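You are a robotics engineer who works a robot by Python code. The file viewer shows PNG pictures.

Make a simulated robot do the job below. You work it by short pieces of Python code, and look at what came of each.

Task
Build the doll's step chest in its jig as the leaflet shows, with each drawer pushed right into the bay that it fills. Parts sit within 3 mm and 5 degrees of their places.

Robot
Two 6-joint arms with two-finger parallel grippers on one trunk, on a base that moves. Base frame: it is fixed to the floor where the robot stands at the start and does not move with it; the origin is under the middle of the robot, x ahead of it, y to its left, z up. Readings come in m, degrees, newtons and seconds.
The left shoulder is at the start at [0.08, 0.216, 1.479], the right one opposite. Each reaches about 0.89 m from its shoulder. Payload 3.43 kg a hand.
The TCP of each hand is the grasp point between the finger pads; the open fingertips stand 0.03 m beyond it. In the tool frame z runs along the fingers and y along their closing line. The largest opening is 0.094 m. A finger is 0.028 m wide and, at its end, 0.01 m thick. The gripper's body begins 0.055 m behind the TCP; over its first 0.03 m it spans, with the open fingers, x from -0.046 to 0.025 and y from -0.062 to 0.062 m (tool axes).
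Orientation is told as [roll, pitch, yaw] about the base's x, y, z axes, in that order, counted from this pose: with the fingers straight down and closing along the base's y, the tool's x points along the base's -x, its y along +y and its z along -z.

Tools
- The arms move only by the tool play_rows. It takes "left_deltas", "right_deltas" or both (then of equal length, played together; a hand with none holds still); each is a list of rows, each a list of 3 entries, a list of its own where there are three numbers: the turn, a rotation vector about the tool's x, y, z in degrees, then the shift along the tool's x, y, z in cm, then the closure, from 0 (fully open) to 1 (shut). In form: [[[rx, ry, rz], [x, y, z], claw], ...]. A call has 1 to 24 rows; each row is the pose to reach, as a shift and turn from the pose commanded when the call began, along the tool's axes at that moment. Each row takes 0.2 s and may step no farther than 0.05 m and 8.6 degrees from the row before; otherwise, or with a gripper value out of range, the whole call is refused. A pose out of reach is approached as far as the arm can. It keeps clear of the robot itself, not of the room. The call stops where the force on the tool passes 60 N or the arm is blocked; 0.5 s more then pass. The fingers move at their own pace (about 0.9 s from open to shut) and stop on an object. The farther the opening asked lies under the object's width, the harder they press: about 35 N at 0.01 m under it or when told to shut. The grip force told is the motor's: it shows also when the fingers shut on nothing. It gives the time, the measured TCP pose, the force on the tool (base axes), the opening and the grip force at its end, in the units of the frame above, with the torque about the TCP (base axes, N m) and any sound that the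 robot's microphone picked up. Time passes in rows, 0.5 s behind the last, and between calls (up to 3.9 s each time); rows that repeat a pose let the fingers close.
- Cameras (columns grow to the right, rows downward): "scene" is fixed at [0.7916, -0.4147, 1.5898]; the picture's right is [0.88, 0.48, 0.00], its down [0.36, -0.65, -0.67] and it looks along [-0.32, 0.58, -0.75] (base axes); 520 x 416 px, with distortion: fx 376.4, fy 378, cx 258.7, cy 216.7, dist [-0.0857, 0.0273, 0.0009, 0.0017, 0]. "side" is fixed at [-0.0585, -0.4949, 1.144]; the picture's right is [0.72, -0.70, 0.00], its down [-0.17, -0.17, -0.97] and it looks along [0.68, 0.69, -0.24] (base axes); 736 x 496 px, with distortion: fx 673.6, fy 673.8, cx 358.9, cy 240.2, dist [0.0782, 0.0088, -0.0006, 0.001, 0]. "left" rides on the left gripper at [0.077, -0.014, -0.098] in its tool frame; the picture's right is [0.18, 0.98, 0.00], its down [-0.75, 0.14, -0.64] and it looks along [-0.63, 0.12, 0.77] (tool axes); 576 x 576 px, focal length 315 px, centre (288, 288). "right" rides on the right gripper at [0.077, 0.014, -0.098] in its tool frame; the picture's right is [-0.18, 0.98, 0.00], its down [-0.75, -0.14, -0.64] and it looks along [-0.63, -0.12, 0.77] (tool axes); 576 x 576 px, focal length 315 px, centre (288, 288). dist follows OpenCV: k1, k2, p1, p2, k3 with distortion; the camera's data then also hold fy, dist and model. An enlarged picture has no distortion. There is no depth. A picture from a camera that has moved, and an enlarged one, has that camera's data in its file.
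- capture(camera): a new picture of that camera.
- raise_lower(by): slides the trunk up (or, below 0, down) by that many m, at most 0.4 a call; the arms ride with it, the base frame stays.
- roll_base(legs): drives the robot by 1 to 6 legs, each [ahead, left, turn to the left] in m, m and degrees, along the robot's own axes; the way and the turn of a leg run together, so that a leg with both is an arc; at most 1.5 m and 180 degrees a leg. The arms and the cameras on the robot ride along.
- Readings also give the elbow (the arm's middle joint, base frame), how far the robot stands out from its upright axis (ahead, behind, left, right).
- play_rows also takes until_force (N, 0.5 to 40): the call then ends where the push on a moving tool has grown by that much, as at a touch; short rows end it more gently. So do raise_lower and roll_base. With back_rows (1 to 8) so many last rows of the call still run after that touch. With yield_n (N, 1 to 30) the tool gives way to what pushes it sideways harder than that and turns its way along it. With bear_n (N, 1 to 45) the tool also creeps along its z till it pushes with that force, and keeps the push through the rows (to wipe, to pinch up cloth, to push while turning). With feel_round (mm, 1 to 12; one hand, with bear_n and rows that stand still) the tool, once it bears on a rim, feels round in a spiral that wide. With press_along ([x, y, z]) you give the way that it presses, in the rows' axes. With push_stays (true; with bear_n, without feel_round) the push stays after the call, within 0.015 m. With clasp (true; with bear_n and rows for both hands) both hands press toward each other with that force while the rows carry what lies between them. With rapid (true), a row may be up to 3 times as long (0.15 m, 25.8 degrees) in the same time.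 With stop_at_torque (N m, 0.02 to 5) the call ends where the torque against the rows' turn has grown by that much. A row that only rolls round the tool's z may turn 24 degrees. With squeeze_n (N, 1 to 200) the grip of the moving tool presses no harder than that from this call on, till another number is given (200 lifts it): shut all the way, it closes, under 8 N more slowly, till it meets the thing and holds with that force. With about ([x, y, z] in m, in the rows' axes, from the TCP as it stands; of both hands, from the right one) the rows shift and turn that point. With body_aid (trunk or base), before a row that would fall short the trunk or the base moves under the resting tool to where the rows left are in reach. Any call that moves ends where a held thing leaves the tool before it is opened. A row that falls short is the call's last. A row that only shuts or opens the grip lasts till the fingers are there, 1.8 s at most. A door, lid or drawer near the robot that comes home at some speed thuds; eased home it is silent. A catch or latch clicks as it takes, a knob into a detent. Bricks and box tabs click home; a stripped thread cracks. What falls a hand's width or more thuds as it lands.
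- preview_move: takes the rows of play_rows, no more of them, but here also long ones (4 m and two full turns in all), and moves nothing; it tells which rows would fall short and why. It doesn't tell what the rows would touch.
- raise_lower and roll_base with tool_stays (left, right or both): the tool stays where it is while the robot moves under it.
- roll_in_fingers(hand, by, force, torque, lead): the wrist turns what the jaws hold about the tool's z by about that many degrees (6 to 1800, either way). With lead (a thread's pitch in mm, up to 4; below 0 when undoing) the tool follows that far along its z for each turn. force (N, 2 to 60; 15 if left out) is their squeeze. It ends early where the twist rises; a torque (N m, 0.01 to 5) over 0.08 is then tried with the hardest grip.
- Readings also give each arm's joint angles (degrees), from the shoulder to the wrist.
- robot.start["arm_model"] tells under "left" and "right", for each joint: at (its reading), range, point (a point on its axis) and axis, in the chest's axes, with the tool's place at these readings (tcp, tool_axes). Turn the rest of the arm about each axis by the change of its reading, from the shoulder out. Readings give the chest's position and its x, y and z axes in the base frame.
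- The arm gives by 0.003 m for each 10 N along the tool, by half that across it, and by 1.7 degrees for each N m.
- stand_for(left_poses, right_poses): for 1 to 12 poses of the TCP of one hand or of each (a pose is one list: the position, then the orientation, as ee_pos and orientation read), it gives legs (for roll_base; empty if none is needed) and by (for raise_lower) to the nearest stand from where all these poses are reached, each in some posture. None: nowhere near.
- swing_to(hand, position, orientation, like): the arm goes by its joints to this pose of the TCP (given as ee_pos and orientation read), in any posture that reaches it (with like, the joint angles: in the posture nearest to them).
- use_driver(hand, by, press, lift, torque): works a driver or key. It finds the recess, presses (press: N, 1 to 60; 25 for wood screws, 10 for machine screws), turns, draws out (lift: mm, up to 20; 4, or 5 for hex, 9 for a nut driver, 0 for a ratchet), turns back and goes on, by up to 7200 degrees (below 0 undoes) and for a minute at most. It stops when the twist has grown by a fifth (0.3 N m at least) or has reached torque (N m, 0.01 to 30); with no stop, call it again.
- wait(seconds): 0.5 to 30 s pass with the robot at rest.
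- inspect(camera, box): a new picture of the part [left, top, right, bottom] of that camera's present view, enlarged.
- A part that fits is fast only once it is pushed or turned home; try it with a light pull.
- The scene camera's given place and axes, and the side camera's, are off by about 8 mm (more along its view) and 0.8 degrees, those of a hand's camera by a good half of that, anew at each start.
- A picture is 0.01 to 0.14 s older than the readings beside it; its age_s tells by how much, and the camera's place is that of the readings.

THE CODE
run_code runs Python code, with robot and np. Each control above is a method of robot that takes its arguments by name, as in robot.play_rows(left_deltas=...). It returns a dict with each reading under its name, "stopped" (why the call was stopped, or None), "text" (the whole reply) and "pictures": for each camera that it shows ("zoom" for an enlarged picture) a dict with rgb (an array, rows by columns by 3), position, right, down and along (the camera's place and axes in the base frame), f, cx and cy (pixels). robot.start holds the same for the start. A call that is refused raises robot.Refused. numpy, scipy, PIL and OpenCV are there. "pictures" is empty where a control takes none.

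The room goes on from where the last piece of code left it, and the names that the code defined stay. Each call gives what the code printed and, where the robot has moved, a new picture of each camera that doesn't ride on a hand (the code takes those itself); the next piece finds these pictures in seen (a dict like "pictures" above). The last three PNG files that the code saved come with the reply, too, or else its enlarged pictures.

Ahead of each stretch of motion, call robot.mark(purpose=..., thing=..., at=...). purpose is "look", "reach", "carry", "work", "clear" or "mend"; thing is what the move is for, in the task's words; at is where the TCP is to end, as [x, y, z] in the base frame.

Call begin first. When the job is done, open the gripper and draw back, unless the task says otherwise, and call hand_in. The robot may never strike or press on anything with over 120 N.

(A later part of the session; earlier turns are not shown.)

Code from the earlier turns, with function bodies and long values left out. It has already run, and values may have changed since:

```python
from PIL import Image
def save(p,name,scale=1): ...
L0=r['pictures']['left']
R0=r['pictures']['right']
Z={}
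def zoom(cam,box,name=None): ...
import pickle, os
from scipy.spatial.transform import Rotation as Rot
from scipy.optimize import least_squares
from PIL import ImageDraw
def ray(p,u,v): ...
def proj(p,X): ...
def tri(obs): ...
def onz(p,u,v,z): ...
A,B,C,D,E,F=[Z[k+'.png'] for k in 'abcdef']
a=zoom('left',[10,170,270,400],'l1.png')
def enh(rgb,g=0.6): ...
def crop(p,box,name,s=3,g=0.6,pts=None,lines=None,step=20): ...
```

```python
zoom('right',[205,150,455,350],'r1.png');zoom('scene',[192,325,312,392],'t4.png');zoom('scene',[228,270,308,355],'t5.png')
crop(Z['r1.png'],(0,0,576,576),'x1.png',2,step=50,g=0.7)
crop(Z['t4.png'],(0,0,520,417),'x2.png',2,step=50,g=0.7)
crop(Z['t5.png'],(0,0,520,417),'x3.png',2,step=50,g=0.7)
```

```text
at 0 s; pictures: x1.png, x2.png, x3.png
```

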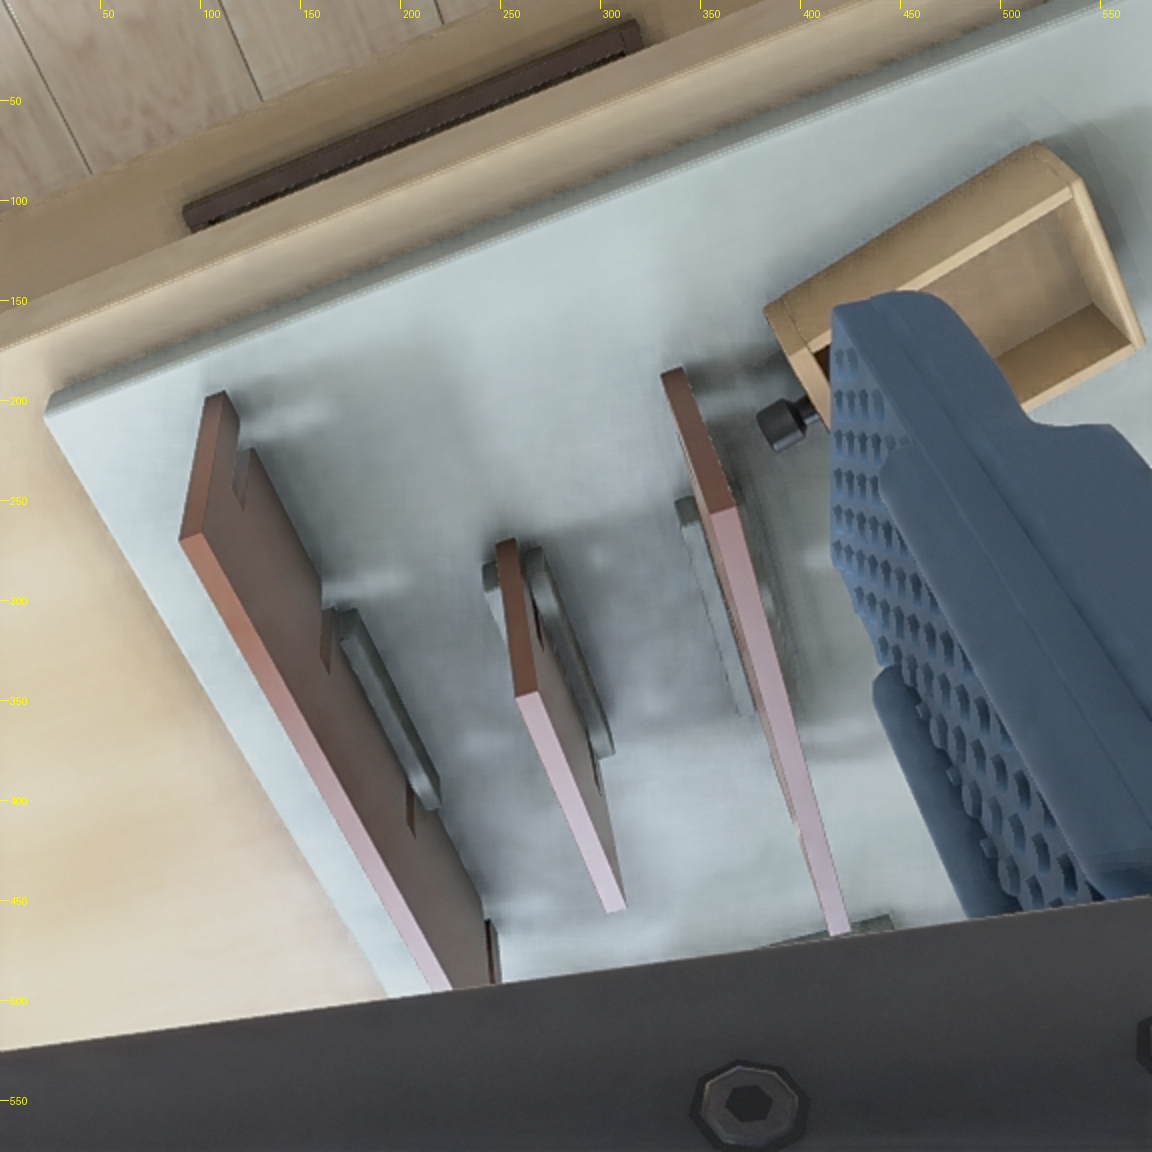

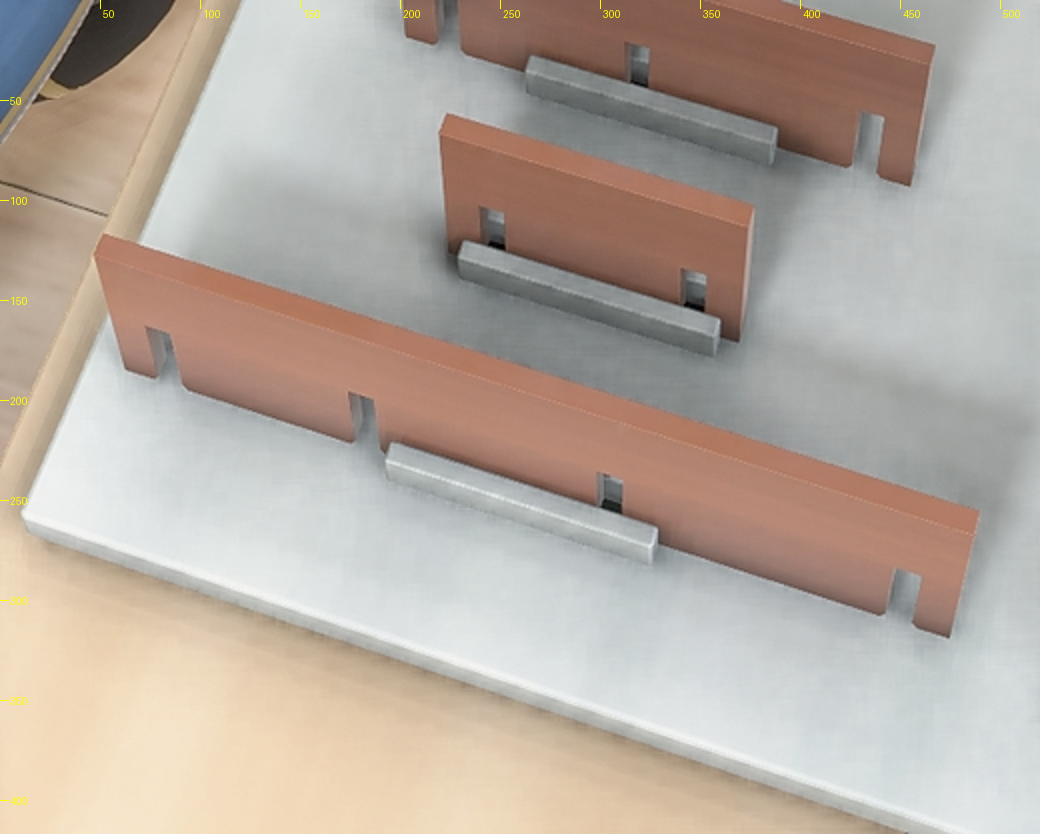

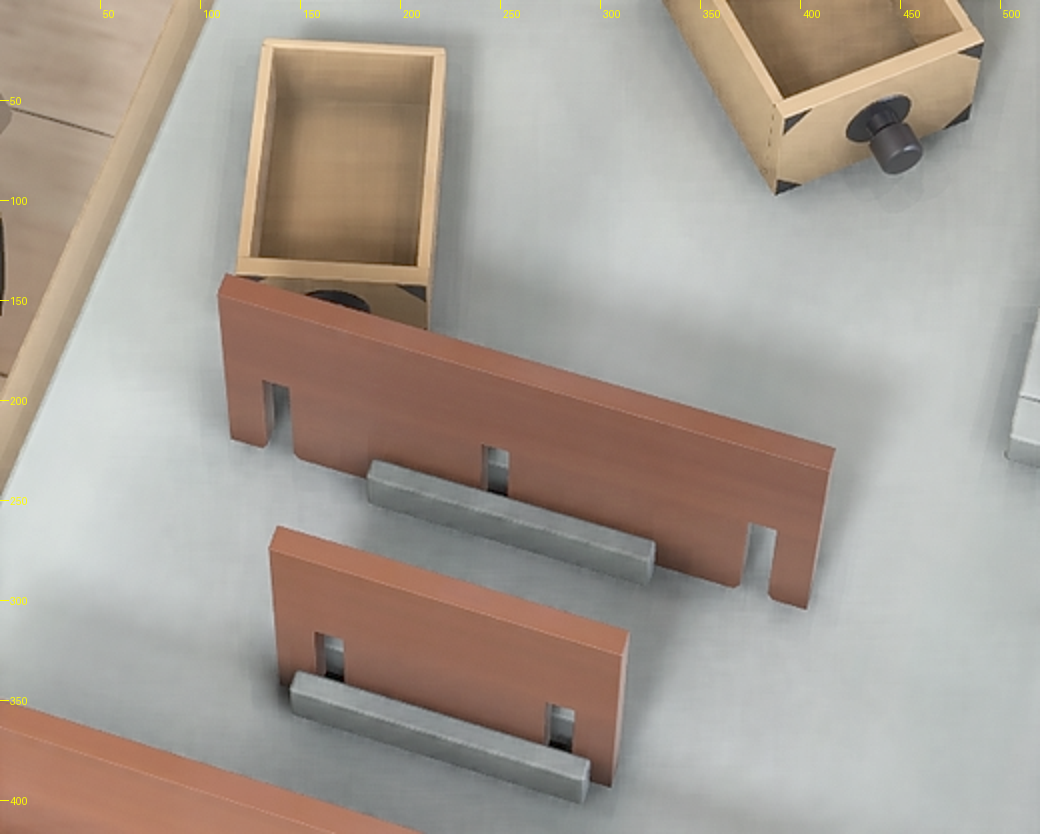

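```python
CAMOF={}
def camname(p):
    pos=np.array(p['position'])
    if np.linalg.norm(pos-[0.7916,-0.4147,1.5898])<1e-3: return 'scene'
    if np.linalg.norm(pos-[-0.0585,-0.4949,1.144])<1e-3: return 'side'
    return p.get('cam')
IM={k[:-4]:Z[k] for k in ['s1.png','s2.png','s3.png','s4.png','s5.png','t1.png','t2.png','t3.png','t4.png','t5.png','l1.png','r1.png']}
IM['C']=C; IM['L0']=L0; IM['R0']=R0
for k in ['l1','L0']: IM[k]['cam']='left'
for k in ['r1','R0']: IM[k]['cam']='right'
for k in IM: IM[k]['cam']=camname(IM[k])
P=dict(ox=0.685,oy=0.235,oz=0.795,yaw=11.,t=0.006,H3=0.14,H2=0.1,H1=0.055,ub=0.065,uo=0.074,ug=0.069,bf=-0.006,bb=0.08,bl=0.02,br=-0.2,
 m0=0.015,m1=0.055,mw=0.0035,v1=-0.06,v2=-0.12,v3=-0.18,be=0.008,du=0.068,
 u1f=0.02,u1v=-0.32,u1z=0.135,u2f=0.02,u2v=-0.375,u2z=0.095,u3f=0.02,u3v=-0.265,u3z=0.05,uzb=-0.005,
 s1u=-0.23,s1l=0.22,s1v=-0.38,s2u=-0.2,s2l=0.15,s2v=-0.27,s3u=-0.17,s3l=0.08,s3v=-0.32,sz=0.047,zm=-0.02,
 mf=-0.25,mb=0.11,ml=0.13,mr=-0.43)
for c in ['scene','side','left','right']:
    for a in ['tx','ty','tz','rx','ry','rz']: P[c+a]=0.
def Wf(P):
    y=np.radians(P['yaw']);return np.array([[np.cos(y),-np.sin(y),0],[np.sin(y),np.cos(y),0],[0,0,1]]),np.array([P['ox'],P['oy'],P['oz']])
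def W2B(X,Q=None):
    R,o=Wf(Q or P);return np.asarray(X)@R.T+o
def B2W(X,Q=None):
    R,o=Wf(Q or P);return (np.asarray(X)-o)@R
def cor(p,Q=None):
    Q=Q or P;c=p['cam']
    Rn=np.stack([p['right'],p['down'],p['along']],1)
    U_,_,Vt=np.linalg.svd(Rn);Rn=U_@Vt
    R=Rn@Rot.from_rotvec(np.radians([Q[c+'rx'],Q[c+'ry'],Q[c+'rz']])).as_matrix()
    t=np.array(p['position'])+Rn@np.array([Q[c+'tx'],Q[c+'ty'],Q[c+'tz']])
    q=dict(p);q.update(position=t,right=R[:,0],down=R[:,1],along=R[:,2]);return q
OBS=[]
def ob(expr,**kw):
    for k,uv in kw.items():
        s={'t1':2,'t2':2,'t3':2,'t4':2,'t5':2,'r1':2,'s4':1.5,'s5':1.5}.get(k,1)
        OBS.append((compile(expr,'e','eval'),k,(uv[0]+0.5)/s-0.5,(uv[1]+0.5)/s-0.5,expr))
ob('(0,t,H3)',t1=(373,128),s1=(158,68),l1=(378,356))
ob('(0,0,H3)',t1=(369,148),s1=(175,72),l1=(364,356))
ob('(uo,t,H3)',t1=(793,218),l1=(412,472))
ob('(ub,0,H3)',t1=(751,233),s1=(318,34))
ob('(bf,bl,0)',t1=(242,535),s2=(100,198),l1=(472,167))
ob('(0,0,0)',t1=(252,615),s2=(181,207))
ob('(0,t,0)',s2=(163,203))
ob('(ub,0,0)',t1=(588,689),s2=(333,139))
ob('(m0,v1+mw,0)',t1=(284,810),s2=(380,230)); ob('(m0,v1-mw,0)',s2=(402,234)); ob('(m1,v1+mw,0)',s2=(465,188)); ob('(m1,v1-mw,0)',s2=(486,193),t2=(662,28))
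ob('(m0,v2+mw,0)',t2=(426,201),s2=(612,281),s3=(139,314)); ob('(m0,v2-mw,0)',t2=(421,226),s2=(636,286),s3=(160,319))
ob('(m1,v2+mw,0)',t2=(623,253),s2=(692,237),s3=(212,275)); ob('(m1,v2-mw,0)',t2=(618,278),s2=(715,242),s3=(233,279))
ob('(m0,v3+mw,0)',t2=(362,511),s3=(400,372),l1=(109,196)); ob('(m0,v3-mw,0)',t2=(356,538),s3=(423,377),l1=(99,196))
ob('(m1,v3+mw,0)',t2=(570,568),s3=(467,329),l1=(138,253)); ob('(m1,v3-mw,0)',t2=(565,596),s3=(491,334),l1=(128,253))
ob('(bf,br,0)',t2=(237,577),s3=(443,413),l1=(55,164)); ob('(bb,br,0)',t2=(681,701),s3=(582,321))
ob('(uo,v3-be,H1)',t2=(745,473),s3=(545,88),l1=(82,349)); ob('(ug,v3-be,H1)',t2=(723,468),s3=(539,91))
ob('(ug,v3-be,0)',t2=(659,628),s3=(526,317)); ob('(uo,v3-be,0)',t2=(679,633))
ob('(uo,v1-be,H3)',t1=(759,463)); ob('(uo,v2-be,H2)',s1=(711,213)); ob('(ug,v2-be,H2)',s1=(704,216))
# uprights
ob('(u1f,u1v+t/2,u1z)',s4=(330,131),t3=(404,116)); ob('(u1f,u1v-t/2,u1z)',s4=(370,136),t3=(399,145))
ob('(u1f+du,u1v+t/2,u1z)',s4=(479,45),t3=(770,222)); ob('(u1f+du,u1v-t/2,u1z)',s4=(515,50),t3=(767,250))
ob('(u1f,u1v-t/2,uzb)',s5=(442,451),t3=(310,411)); ob('(u1f,u1v+t/2,uzb)',s5=(408,445))
ob('(u2f,u2v+t/2,u2z)',s4=(688,426),t3=(328,448)); ob('(u2f,u2v-t/2,u2z)',s4=(730,433),t3=(322,476))
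ob('(u2f+du,u2v+t/2,u2z)',s4=(818,320),t3=(697,562)); ob('(u2f+du,u2v-t/2,u2z)',s4=(856,326),t3=(694,590))
ob('(u2f,u2v-t/2,uzb)',s5=(770,525),t3=(261,649)); ob('(u2f,u2v+t/2,uzb)',s5=(734,518))
ob('(u3f,u3v+t/2,u3z)',s5=(125,52),t3=(393,56)); ob('(u3f,u3v-t/2,u3z)',s5=(157,57),t3=(388,80))
ob('(u3f+du,u3v+t/2,u3z)',s4=(100,471),t3=(715,148)); ob('(u3f+du,u3v-t/2,u3z)',s4=(134,477),t3=(712,172))
ob('(u3f,u3v-t/2,uzb)',s5=(134,381),t3=(353,191)); ob('(u3f,u3v+t/2,uzb)',s5=(103,375))
# shelves
ob('(s1u,s1v+t/2,sz)',t4=(103,234),r1=(203,534),C=(389,260)); ob('(s1u,s1v-t/2,sz)',t4=(94,254),r1=(180,540),C=(406,264))
ob('(s1u+s1l,s1v+t/2,sz)',t4=(979,511),s5=(702,276)); ob('(s1u+s1l,s1v-t/2,sz)',t4=(976,535),s5=(737,283))
ob('(s1u,s1v-t/2,zm)',t4=(125,370),r1=(206,396),C=(391,455)); ob('(s1u,s1v+t/2,zm)',r1=(225,391),C=(374,450)); ob('(s1u+s1l,s1v-t/2,zm)',t4=(950,638),s5=(696,688))
ob('(s2u,s2v+t/2,sz)',t5=(226,274),r1=(736,508),C=(138,151)); ob('(s2u,s2v-t/2,sz)',t5=(218,295),r1=(710,515),C=(153,154))
ob('(s2u+s2l,s2v+t/2,sz)',t5=(835,449),r1=(851,932),C=(291,47)); ob('(s2u+s2l,s2v-t/2,sz)',t5=(831,471),r1=(831,936),C=(304,50))
ob('(s2u,s2v-t/2,zm)',t5=(231,438),r1=(661,373),C=(144,325)); ob('(s2u,s2v+t/2,zm)',r1=(682,367),C=(130,321)); ob('(s2u+s2l,s2v-t/2,zm)',t5=(807,609))
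ob('(s3u,s3v+t/2,sz)',t5=(277,526),r1=(538,692),s5=(10,486)); ob('(s3u,s3v-t/2,sz)',t5=(269,550),r1=(515,698),s5=(49,493))
ob('(s3u+s3l,s3v+t/2,sz)',t5=(629,631),r1=(627,909),s5=(212,327)); ob('(s3u+s3l,s3v-t/2,sz)',t5=(625,656),r1=(607,913),s5=(246,335))
ob('(s3u,s3v-t/2,zm)',r1=(496,543),C=(315,333)); ob('(s3u,s3v+t/2,zm)',r1=(515,538)); ob('(s3u+s3l,s3v-t/2,zm)',t5=(612,787))
ob('(mf,mr,zm)',t4=(22,513),r1=(45,416)); ob('(mb,ml,zm)',t1=(833,34),L0=(385,289)); ob('(mb,mr,zm)',t1=(833,34)) if 0 else None
PRI={}
for c,st,sr in [('scene',0.006,0.6),('side',0.006,0.6),('left',0.003,0.35),('right',0.003,0.35)]:
    for a in 'xyz': PRI[c+'t'+a]=(0,st*(1.5 if a=='z' else 1));PRI[c+'r'+a]=(0,sr)
def resid(Q):
    cs={k:cor(IM[k],Q) for k in set(o[1] for o in OBS)};r=[]
    for e,k,u,v,_ in OBS:
        r+=list((proj(cs[k],W2B(eval(e,{},Q),Q))[0]-[u,v])/(1.0 if k!='L0' else 0.7))
    return np.array(r+[(Q[k]-m)/s for k,(m,s) in PRI.items()])
def fit(fn,keys,loss='soft_l1'):
    x0=np.array([P[k] for k in keys]);sc=np.array([0.1 if (k.endswith(('rx','ry','rz','yaw'))) else 0.001 for k in keys])
    def f(x):
        Q=dict(P);Q.update(zip(keys,x0+x*sc));return fn(Q)
    s=least_squares(f,np.zeros(len(keys)),loss=loss,diff_step=None,max_nfev=30)
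    P.update(zip(keys,[float(v) for v in x0+s.x*sc]))
    cov=np.linalg.pinv(s.jac.T@s.jac);return s,dict(zip(keys,np.sqrt(np.diag(cov))*sc))
s,sd=fit(resid,list(P))
r=resid(P)[:2*len(OBS)].reshape(-1,2);print(np.sqrt((r**2).mean()))
for o,x in zip(OBS,r):
    if np.linalg.norm(x)>2.5: print(o[4],o[1],x)
print({k:(round(P[k],4),round(float(sd[k]),4)) for k in P})
```

```text
1.4494447424569394
(ub,0,0) t1 [0.4053 2.8434]
(mb,ml,zm) t1 [  0.4301 -23.2551]
(mb,ml,zm) L0 [5.2225 0.4719]
{'ox': (0.6868, 0.0045), 'oy': (0.2384, 0.0041), 'oz': (0.8003, 0.0044), 'yaw': (10.4876, 0.2528), 't': (0.0057, 0.0001), 'H3': (0.1399, 0.0013), 'H2': (0.1042, 0.001), 'H1': (0.0605, 0.0006), 'ub': (0.0694, 0.0007), 'uo': (0.0762, 0.0008), 'ug': (0.0724, 0.0008), 'bf': (-0.0054, 0.0003), 'bb': (0.0783, 0.0008), 'bl': (0.0206, 0.0004), 'br': (-0.2061, 0.0019), 'm0': (0.0147, 0.0003), 'm1': (0.0545, 0.0006), 'mw': (0.0031, 0.0001), 'v1': (-0.0511, 0.0005), 'v2': (-0.1146, 0.0011), 'v3': (-0.1883, 0.0017), 'be': (0.0046, 0.0002), 'du': (0.072, 0.0007), 'u1f': (0.0199, 0.0005), 'u1v': (-0.3215, 0.0029), 'u1z': (0.134, 0.0012), 'u2f': (0.0198, 0.0005), 'u2v': (-0.3762, 0.0034), 'u2z': (0.0982, 0.0009), 'u3f': (0.0197, 0.0004), 'u3v': (-0.2669, 0.0024), 'u3z': (0.0543, 0.0005), 'uzb': (-0.0059, 0.0002), 's1u': (-0.2331, 0.0022), 's1l': (0.2167, 0.002), 's1v': (-0.3761, 0.0034), 's2u': (-0.1962, 0.0018), 's2l': (0.1432, 0.0013), 's2v': (-0.2666, 0.0024), 's3u': (-0.1642, 0.0015), 's3l': (0.0795, 0.0008), 's3v': (-0.3214, 0.0029), 'sz': (0.0471, 0.0005), 'zm': (-0.0219, 0.0004), 'mf': (-0.2434, 0.0023), 'mb': (0.1024, 0.0015), 'ml': (0.2507, 0.012), 'mr': (-0.42, 0.0038), 'scenetx': (0.0005, 0.0037), 'scenety': (-0.0043, 0.0033), 'scenetz': (0.0066, 0.0069), 'scenerx': (0.2747, 0.0703), 'scenery':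 (0.2061, 0.1831), 'scenerz': (0.6511, 0.1942), 'sidetx': (0.0003, 0.0038), 'sidety': (-0.0001, 0.0034), 'sidetz': (-0.0022, 0.0064), 'siderx': (0.0644, 0.056), 'sidery': (-0.0307, 0.2467), 'siderz': (-0.3867, 0.0697), 'lefttx': (-0.0038, 0.0043), 'leftty': (-0.004, 0.0037), 'lefttz': (0.0026, 0.0035), 'leftrx': (0.2577, 0.2126), 'leftry': (0.2558, 0.22), 'leftrz': (-0.4232, 0.2128), 'righttx': (0.0019, 0.0029), 'rightty': (0.0027, 0.0031), 'righttz': (-0.002, 0.0031), 'rightrx': (0.0367, 0.1897), 'rightry': (0.0486, 0.2227), 'rightrz': (0.4626, 0.2272)}
at 0 s; pictures: none, as the robot has not moved
```

```python
OBS[:]=[o for o in OBS if o[4]!='(mb,ml,zm)']
s,sd=fit(resid,[k for k in P if k not in('mb','ml')])
def addim(name,cam,box):
    p=zoom(cam,box);p['cam']=cam;IM[name]=p;return p
addim('t6','scene',[265,180,340,248]);addim('t7','scene',[245,222,325,295]);addim('l2','left',[150,0,370,290]);addim('l3','left',[10,0,230,220])
crop(IM['t6'],(0,0,520,417),'x1.png',2,step=50,g=0.8)
crop(IM['t7'],(0,0,520,417),'x2.png',2,step=50,g=0.8)
crop(IM['l2'],(0,0,576,576),'x3.png',2,step=50,g=0.8)
```

```text
at 0 s; pictures: x1.png, x2.png, x3.png
```

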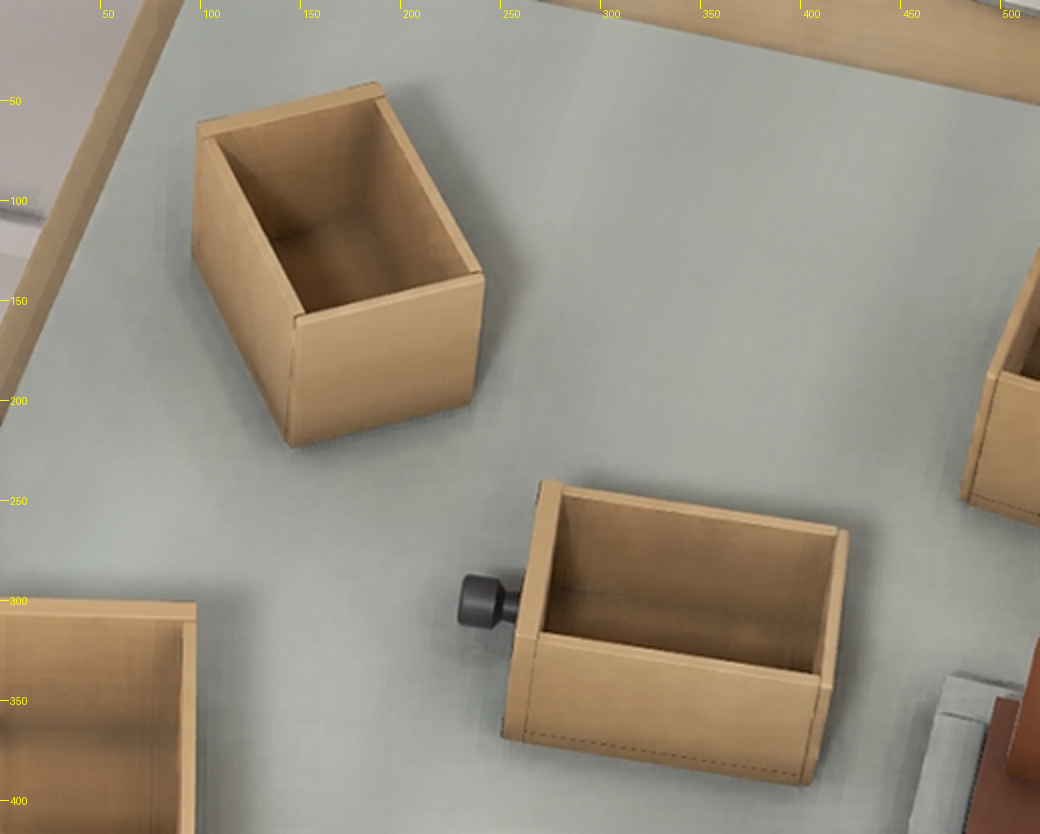

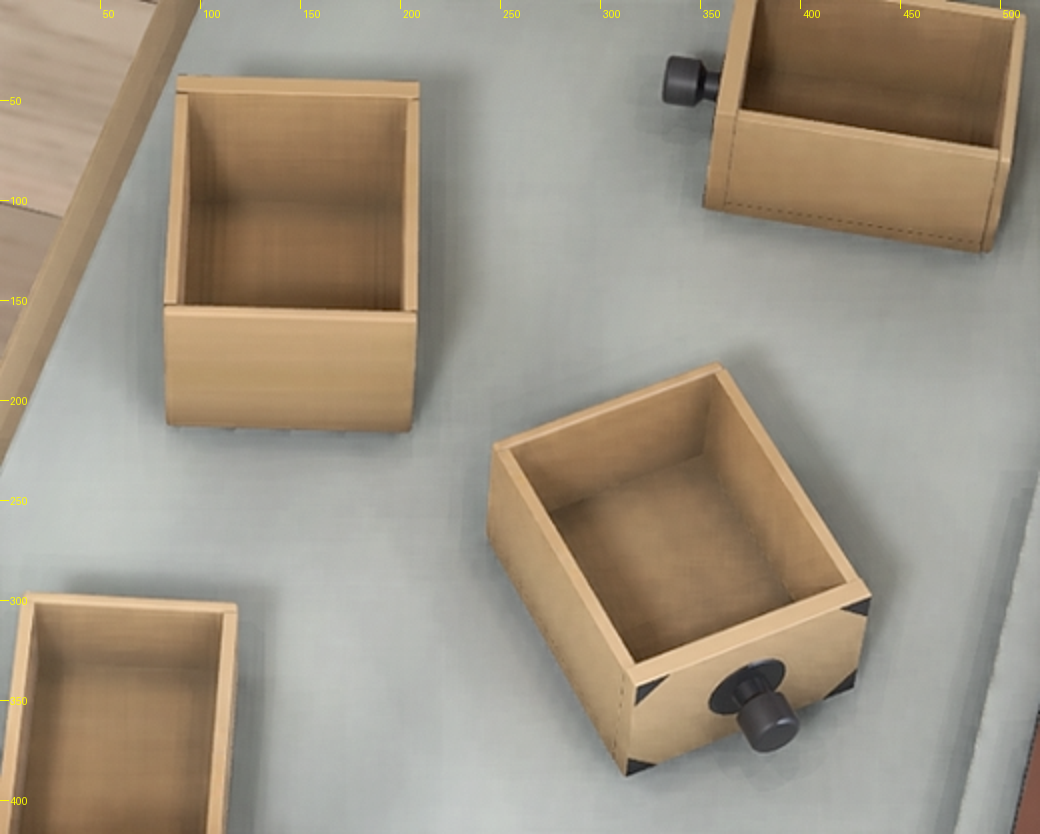

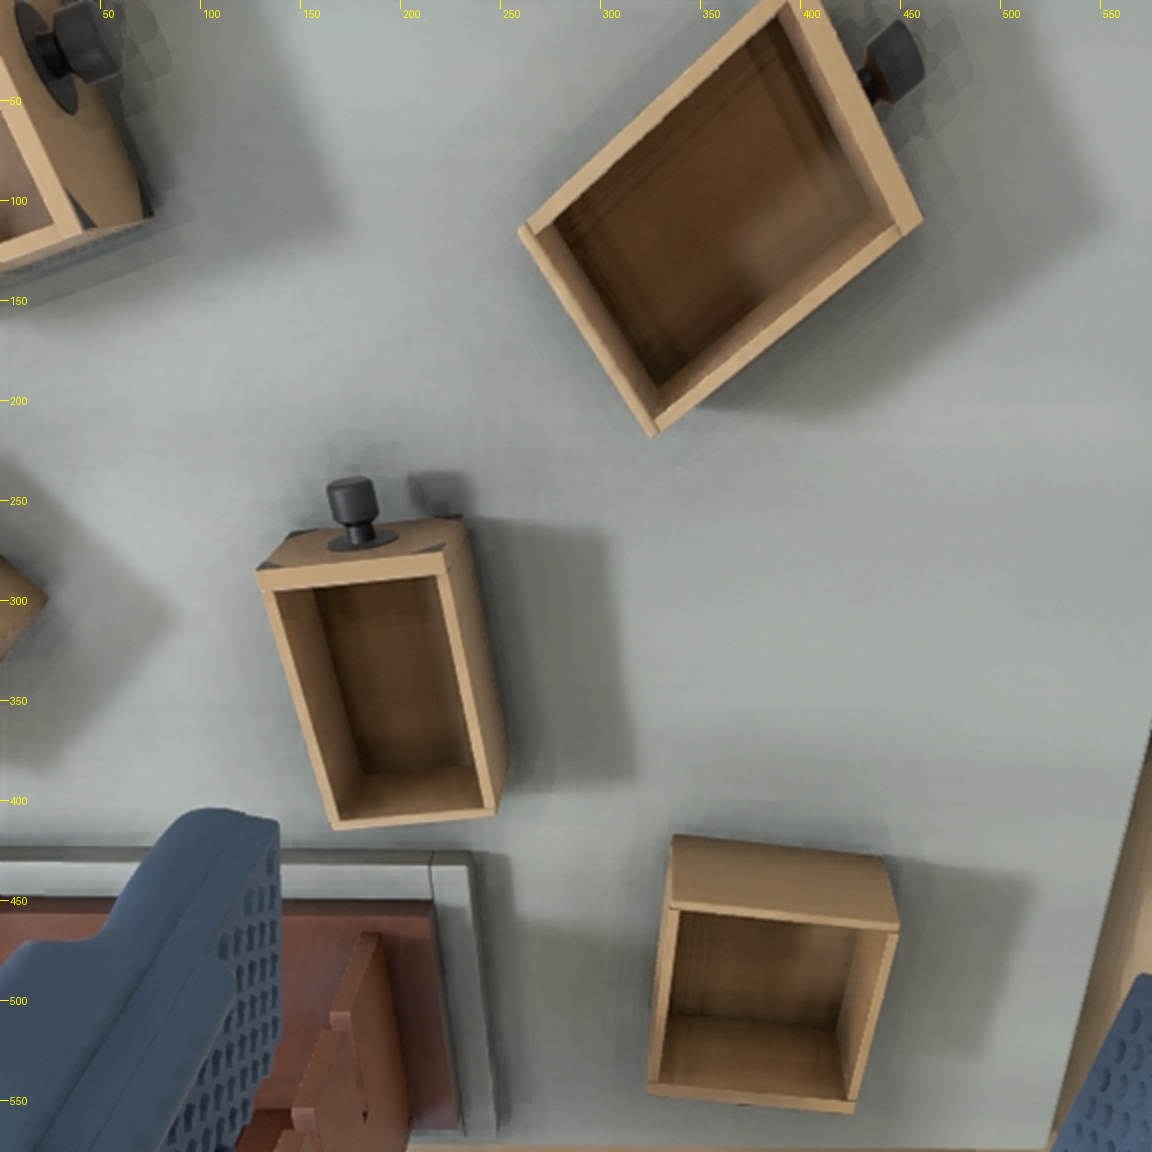

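```python
addim('s6','side',[205,250,365,340]);addim('s7','side',[290,295,470,398])
crop(IM['s6'],(0,0,736,499),'x1.png',1.5,step=50,g=0.8)
crop(IM['s7'],(0,0,736,499),'x2.png',1.5,step=50,g=0.8)
crop(IM['l3'],(0,0,576,576),'x3.png',2,step=50,g=0.8)
```

```text
at 0 s; pictures: x1.png, x2.png, x3.png
```

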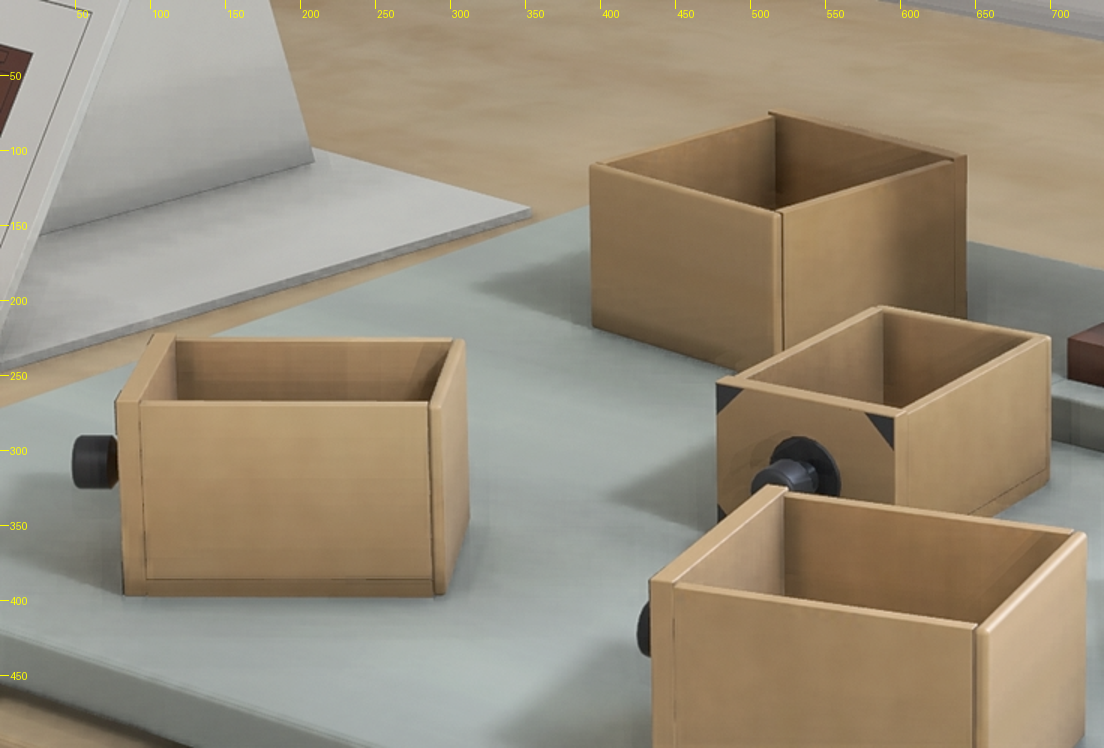

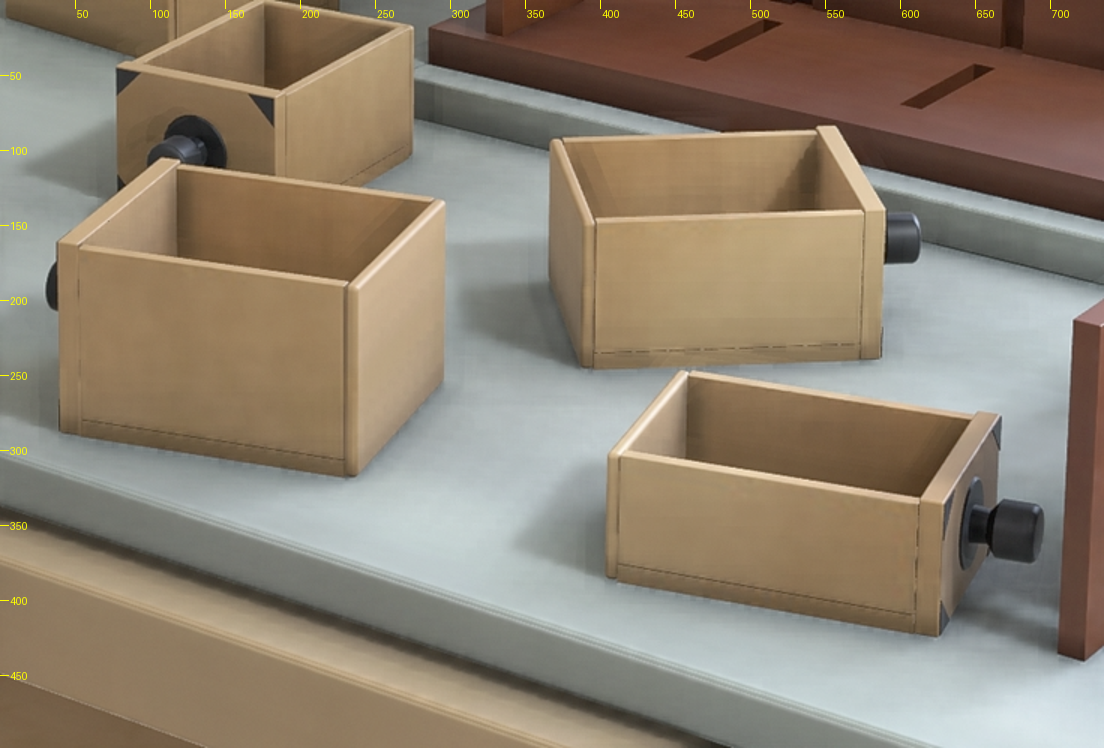

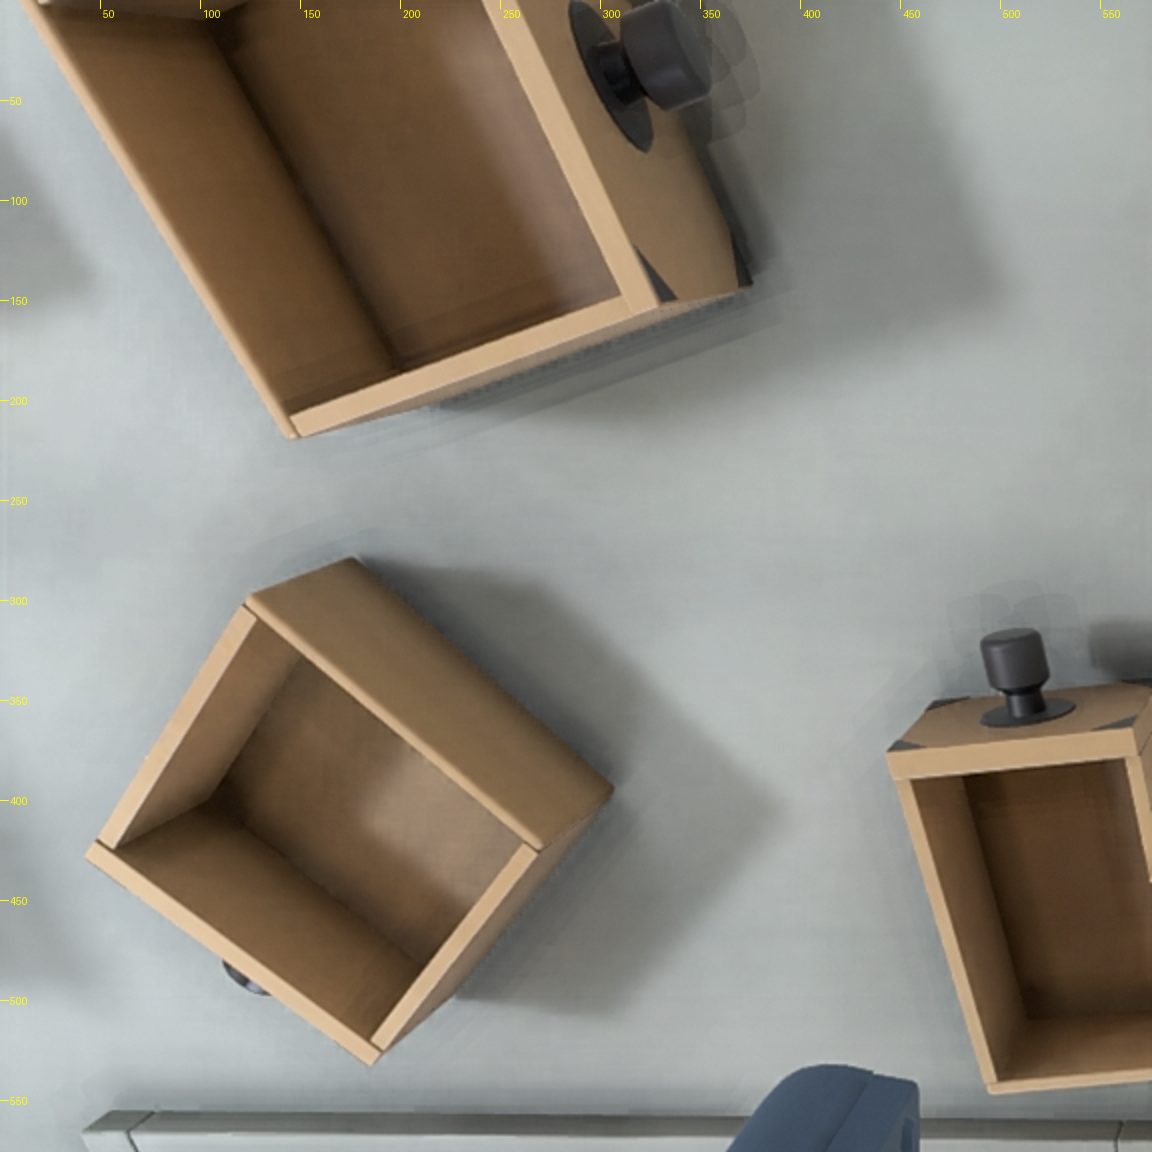

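```python
SC={'t1':2,'t2':2,'t3':2,'t4':2,'t5':2,'t6':2,'t7':2,'l2':2,'l3':2,'r1':2,'s4':1.5,'s5':1.5,'s6':1.5,'s7':1.5}
def ob(expr,**kw):
    for k,uv in kw.items():
        s=SC.get(k,1);OBS.append((compile(expr,'e','eval'),k,(uv[0]+0.5)/s-0.5,(uv[1]+0.5)/s-0.5,expr))
def dpt(Q,i,a,b,c):
    y=np.radians(Q[f'd{i}yaw']);cs,sn=np.cos(y),np.sin(y)
    return (Q[f'd{i}u']+a*cs-b*sn,Q[f'd{i}v']+a*sn+b*cs,Q['zm']+c)
def dco(Q,i,s): return dpt(Q,i,0 if s[0]=='F' else Q['dL'],Q[f'd{i}w']/2*(1 if s[1]=='L' else -1),Q[f'd{i}h'] if s[2]=='t' else 0)
G={'dco':dco,'np':np}
def resid(Q):
    cs={k:cor(IM[k],Q) for k in set(o[1] for o in OBS)};r=[];G['Q']=Q;R,o=Wf(Q)
    for e,k,u,v,_ in OBS:
        r+=list((proj(cs[k],R@np.array(eval(e,G,Q))+o)[0]-[u,v]))
    return np.array(r+[(Q[k]-m)/s for k,(m,s) in PRI.items()])
DO={1:dict(t6=dict(FLt=(380,82),FRt=(197,122),BRt=(295,322),BLt=(485,277),BRb=(289,447),BLb=(472,403)),s6=dict(FRt=(118,398),FLt=(154,333),BLt=(467,341),BRt=(440,404),FRb=(124,596),BRb=(443,595)),l2=dict(FLt=(923,219),BLt=(655,437),BRt=(518,229))),
2:dict(t6=dict(FLt=(541,480),FRt=(516,635),BLt=(849,531),BRt=(831,688),FRb=(503,738),BRb=(811,785)),l2=dict(FRt=(256,570),FLt=(445,552),BRt=(332,830),BLt=(498,814),FLb=(463,515),FRb=(291,532)),s6=dict(FLt=(717,380),FRt=(896,415),BRt=(1050,337),BLt=(882,306),BRb=(1050,482))),
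3:dict(t7=dict(FRt=(178,75),FLt=(420,82),BRt=(164,312),BLt=(417,318),BRb=(166,425),BLb=(411,432)),s7=dict(FRt=(58,240),FLt=(162,158),BLt=(445,201),BRt=(357,290),FRb=(59,431),BRb=(355,477),BLb=(444,383)),l3=dict(FLt=(661,305),BLt=(290,438),FLb=(753,285))),
4:dict(t7=dict(FLt=(634,679),FRt=(871,594),BLt=(493,447),BRt=(720,364),FLb=(626,776),FRb=(855,686),BLb=(487,534)),s7=dict(FLt=(885,210),FRt=(835,126),BLt=(584,224),BRt=(550,142),FLb=(882,358),BLb=(582,367)),l3=dict(FLt=(85,856),FRt=(373,1066),BLt=(246,598),BRt=(541,849),BLb=(354,556),BRb=(614,790))),
5:dict(t5=dict(BLt=(263,40),BRt=(445,48),FRt=(431,284)),s7=dict(FLt=(940,503),FRt=(1001,415),BLt=(609,455),BRt=(681,371),FLb=(939,637),BLb=(606,576)),r1=dict(FLb=(764,310),FLt=(790,357),BLt=(1083,180),BRt=(1146,346),BLb=(1040,141))),
6:dict(t1=dict(FRt=(615,90),BRt=(315,10),BLt=(232,202),BLb=(204,329)),s6=dict(BRt=(590,165),BLt=(777,214),FLt=(967,156),FRt=(770,112),BRb=(592,327)),l2=dict(BLb=(672,834),BRb=(884,856),BLt=(668,905),BRt=(900,929),FLt=(647,1093),FRt=(855,1114)))}
P['dL']=0.068
for i,d in DO.items():
    k=[k for k in d if k[0]=='t'][0];c=cor(IM[k]);g=lambda n:B2W(onz(c,d[k][n][0]/2,d[k][n][1]/2,P['oz']+0.015))
    f_,b_=g('FRt'),g('BRt');P[f'd{i}yaw']=float(np.degrees(np.arctan2(*(b_-f_)[[1,0]])));P[f'd{i}u']=f_[0];P[f'd{i}v']=f_[1];P[f'd{i}w']=0.05;P[f'd{i}h']=0.035
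    for k,dd in d.items():
        for n,uv in dd.items(): ob(f'dco(Q,{i},"{n}")',**{k:uv})
# slots in side wall / uprights
P.update(z1=0.046,z2=0.09,z3=0.125,sh=0.007,sd=0.035)
ob('(sd,0,z3+sh)',s1=(247,82));ob('(sd,0,z3)',s1=(247,106),t1=(543,243));ob('(sd,0,z2+sh)',s1=(245,211));ob('(sd,0,z2)',s1=(245,235),t1=(503,369));ob('(sd,0,z1+sh)',s1=(243,366));ob('(sd,0,z1)',s1=(243,389),t1=(460,513))
ob('(u1f+sd,u1v-t/2,uzb+z3+sh)',s4=(437,146));ob('(u1f+sd,u1v-t/2,uzb+z3)',s4=(433,189),t3=(560,224));ob('(u1f+sd,u1v-t/2,uzb+z2+sh)',s4=(416,373));ob('(u1f+sd,u1v-t/2,uzb+z2)',s4=(412,414),t3=(528,298));ob('(u1f+sd,u1v-t/2,uzb+z1+sh)',s4=(391,645));ob('(u1f+sd,u1v-t/2,uzb+z1)',s4=(387,685),t3=(492,380))
P.update(ss=0.035,sw=0.0035,s1a=0.015,s1b=0.088,s1c=0.15,s1d=0.2,s2a=0.015,s2b=0.075,s2c=0.13,s3a=0.015,s3b=0.07)
for n,sh_,k,a,b in [('s1a','s1','t4',(145,326),(170,333)),('s1b','s1','t4',(348,391),(374,399)),('s1c','s1','t4',(597,472),(623,480)),('s1d','s1','t4',(893,568),(921,576)),('s2a','s2','t5',(262,379),(289,386)),('s2b','s2','t5',(482,444),(509,452)),('s2c','s2','t5',(748,521),(776,530)),('s3a','s3','t5',(315,631),(344,640)),('s3b','s3','t5',(546,703),(575,712))]:
    ob(f'({sh_}u+{n}-sw,{sh_}v-t/2,zm+ss)',**{k:a});ob(f'({sh_}u+{n}+sw,{sh_}v-t/2,zm+ss)',**{k:b})
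s,sd=fit(resid,[k for k in P if k not in('mb','ml')])
r=resid(P)[:2*len(OBS)].reshape(-1,2);print(np.sqrt((r**2).mean()))
for o,x in zip(OBS,r):
    if np.linalg.norm(x)>3: print(o[4],o[1],x)
print({k:round(P[k],4) for k in P})
```

```text
0.8017407359019779
dco(Q,1,"BLt") s6 [-1.9145 -3.486 ]
dco(Q,2,"FRt") s6 [-0.9081  2.9334]
dco(Q,3,"FRt") s7 [-0.0511  3.0985]
dco(Q,4,"FLt") t7 [1.1389 3.6191]
dco(Q,4,"BRt") s7 [ 1.4324 -4.0424]
dco(Q,5,"FLt") s7 [2.3846 3.4825]
dco(Q,6,"FRt") s6 [ 6.7699 -0.7088]
{'ox': 0.6899, 'oy': 0.2406, 'oz': 0.797, 'yaw': 10.4309, 't': 0.0057, 'H3': 0.1412, 'H2': 0.1053, 'H1': 0.0612, 'ub': 0.0701, 'uo': 0.0769, 'ug': 0.0731, 'bf': -0.0055, 'bb': 0.0791, 'bl': 0.0207, 'br': -0.2082, 'm0': 0.0148, 'm1': 0.055, 'mw': 0.0031, 'v1': -0.0517, 'v2': -0.1158, 'v3': -0.1902, 'be': 0.0047, 'du': 0.0727, 'u1f': 0.02, 'u1v': -0.3247, 'u1z': 0.1355, 'u2f': 0.02, 'u2v': -0.38, 'u2z': 0.0994, 'u3f': 0.0199, 'u3v': -0.2696, 'u3z': 0.055, 'uzb': -0.0058, 's1u': -0.2354, 's1l': 0.2189, 's1v': -0.3799, 's2u': -0.1982, 's2l': 0.1446, 's2v': -0.2694, 's3u': -0.1659, 's3l': 0.0803, 's3v': -0.3247, 'sz': 0.0477, 'zm': -0.0219, 'mf': -0.2458, 'mb': 0.1024, 'ml': 0.2507, 'mr': -0.4242, 'scenetx': 0.0015, 'scenety': -0.0041, 'scenetz': -0.0001, 'scenerx': 0.2204, 'scenery': 0.2412, 'scenerz': 0.6967, 'sidetx': -0.0005, 'sidety': 0.0011, 'sidetz': -0.0089, 'siderx': 0.0446, 'sidery': 0.0316, 'siderz': -0.3995, 'lefttx': -0.0009, 'leftty': -0.0029, 'lefttz': 0.0042, 'leftrx': 0.2042, 'leftry': 0.163, 'leftrz': -0.3158, 'righttx': 0.001, 'rightty': 0.0026, 'righttz': -0.002, 'rightrx': 0.0384, 'rightry': 0.0113, 'rightrz': 0.5246, 'dL': 0.069, 'd1yaw': -54.3349, 'd1u': -0.1995, 'd1v': 0.1338, 'd1w': 0.0467, 'd1h': 0.044, 'd2yaw': 5.7493, 'd2u': -0.1115, 'd2v': 0.0169, 'd2w':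 0.0465, 'd2h': 0.0357, 'd3yaw': -74.4676, 'd3u': -0.2042, 'd3v': -0.0329, 'd3w': 0.0568, 'd3h': 0.0436, 'd4yaw': 131.3491, 'd4u': -0.0671, 'd4v': -0.1467, 'd4w': 0.0568, 'd4h': 0.0359, 'd5yaw': 104.2463, 'd5u': -0.1827, 'd5v': -0.2383, 'd5w': 0.047, 'd5h': 0.0272, 'd6yaw': 174.1121, 'd6u': 0.0492, 'd6v': 0.1219, 'd6w': 0.0671, 'd6h': 0.0435, 'z1': 0.046, 'z2': 0.0902, 'z3': 0.1263, 'sh': 0.0067, 'sd': 0.0348, 'ss': 0.0348, 'sw': 0.0034, 's1a': 0.0129, 's1b': 0.0672, 's1c': 0.1316, 's1d': 0.2056, 's2a': 0.0128, 's2b': 0.0673, 's2c': 0.1314, 's3a': 0.013, 's3b': 0.0672}
at 0 s; pictures: none, as the robot has not moved
```

```python
addim('g1','side',[370,0,560,265]);addim('g2','scene',[265,25,365,170]);addim('g3','scene',[105,140,215,295])
S0=robot.start
def Rori(o): return Rot.from_euler('xyz',o,degrees=True).as_matrix()@np.diag([-1.,1,-1])
def boxl(lo,hi):
    c=[[lo,hi][(i>>k)&1][k] for i in range(8) for k in range(3)];c=np.array(c).reshape(8,3)
    return [(c[i],c[i|(1<<k)]) for i in range(8) for k in range(3) if not (i>>k)&1]
def handlines(p,pos,ori,boxes):
    R=Rori(ori);c=cor(p);L=[]
    for lo,hi in boxes:
        for a,b in boxl(lo,hi): L.append(tuple(proj(c,np.array([a,b])@R.T+pos)))
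    return L
bx=[((-0.014,0.047,-0.02),(0.014,0.057,0.03)),((-0.014,-0.057,-0.02),(0.014,-0.047,0.03)),((-0.046,-0.062,-0.085),(0.025,0.062,-0.055))]
crop(IM['g1'],(150,0,586,499),'x1.png',2.2,step=50,g=0.6,lines=handlines(IM['g1'],S0['right_ee_pos'],S0['right_orientation'],bx))
crop(IM['g2'],(100,0,420,417),'x2.png',2.5,step=50,g=0.6,lines=handlines(IM['g2'],S0['left_ee_pos'],S0['left_orientation'],bx))
crop(IM['g3'],(100,0,420,417),'x3.png',2.5,step=50,g=0.6,lines=handlines(IM['g3'],S0['right_ee_pos'],S0['right_orientation'],bx))
```

```text
at 0 s; pictures: x1.png, x2.png, x3.png
```

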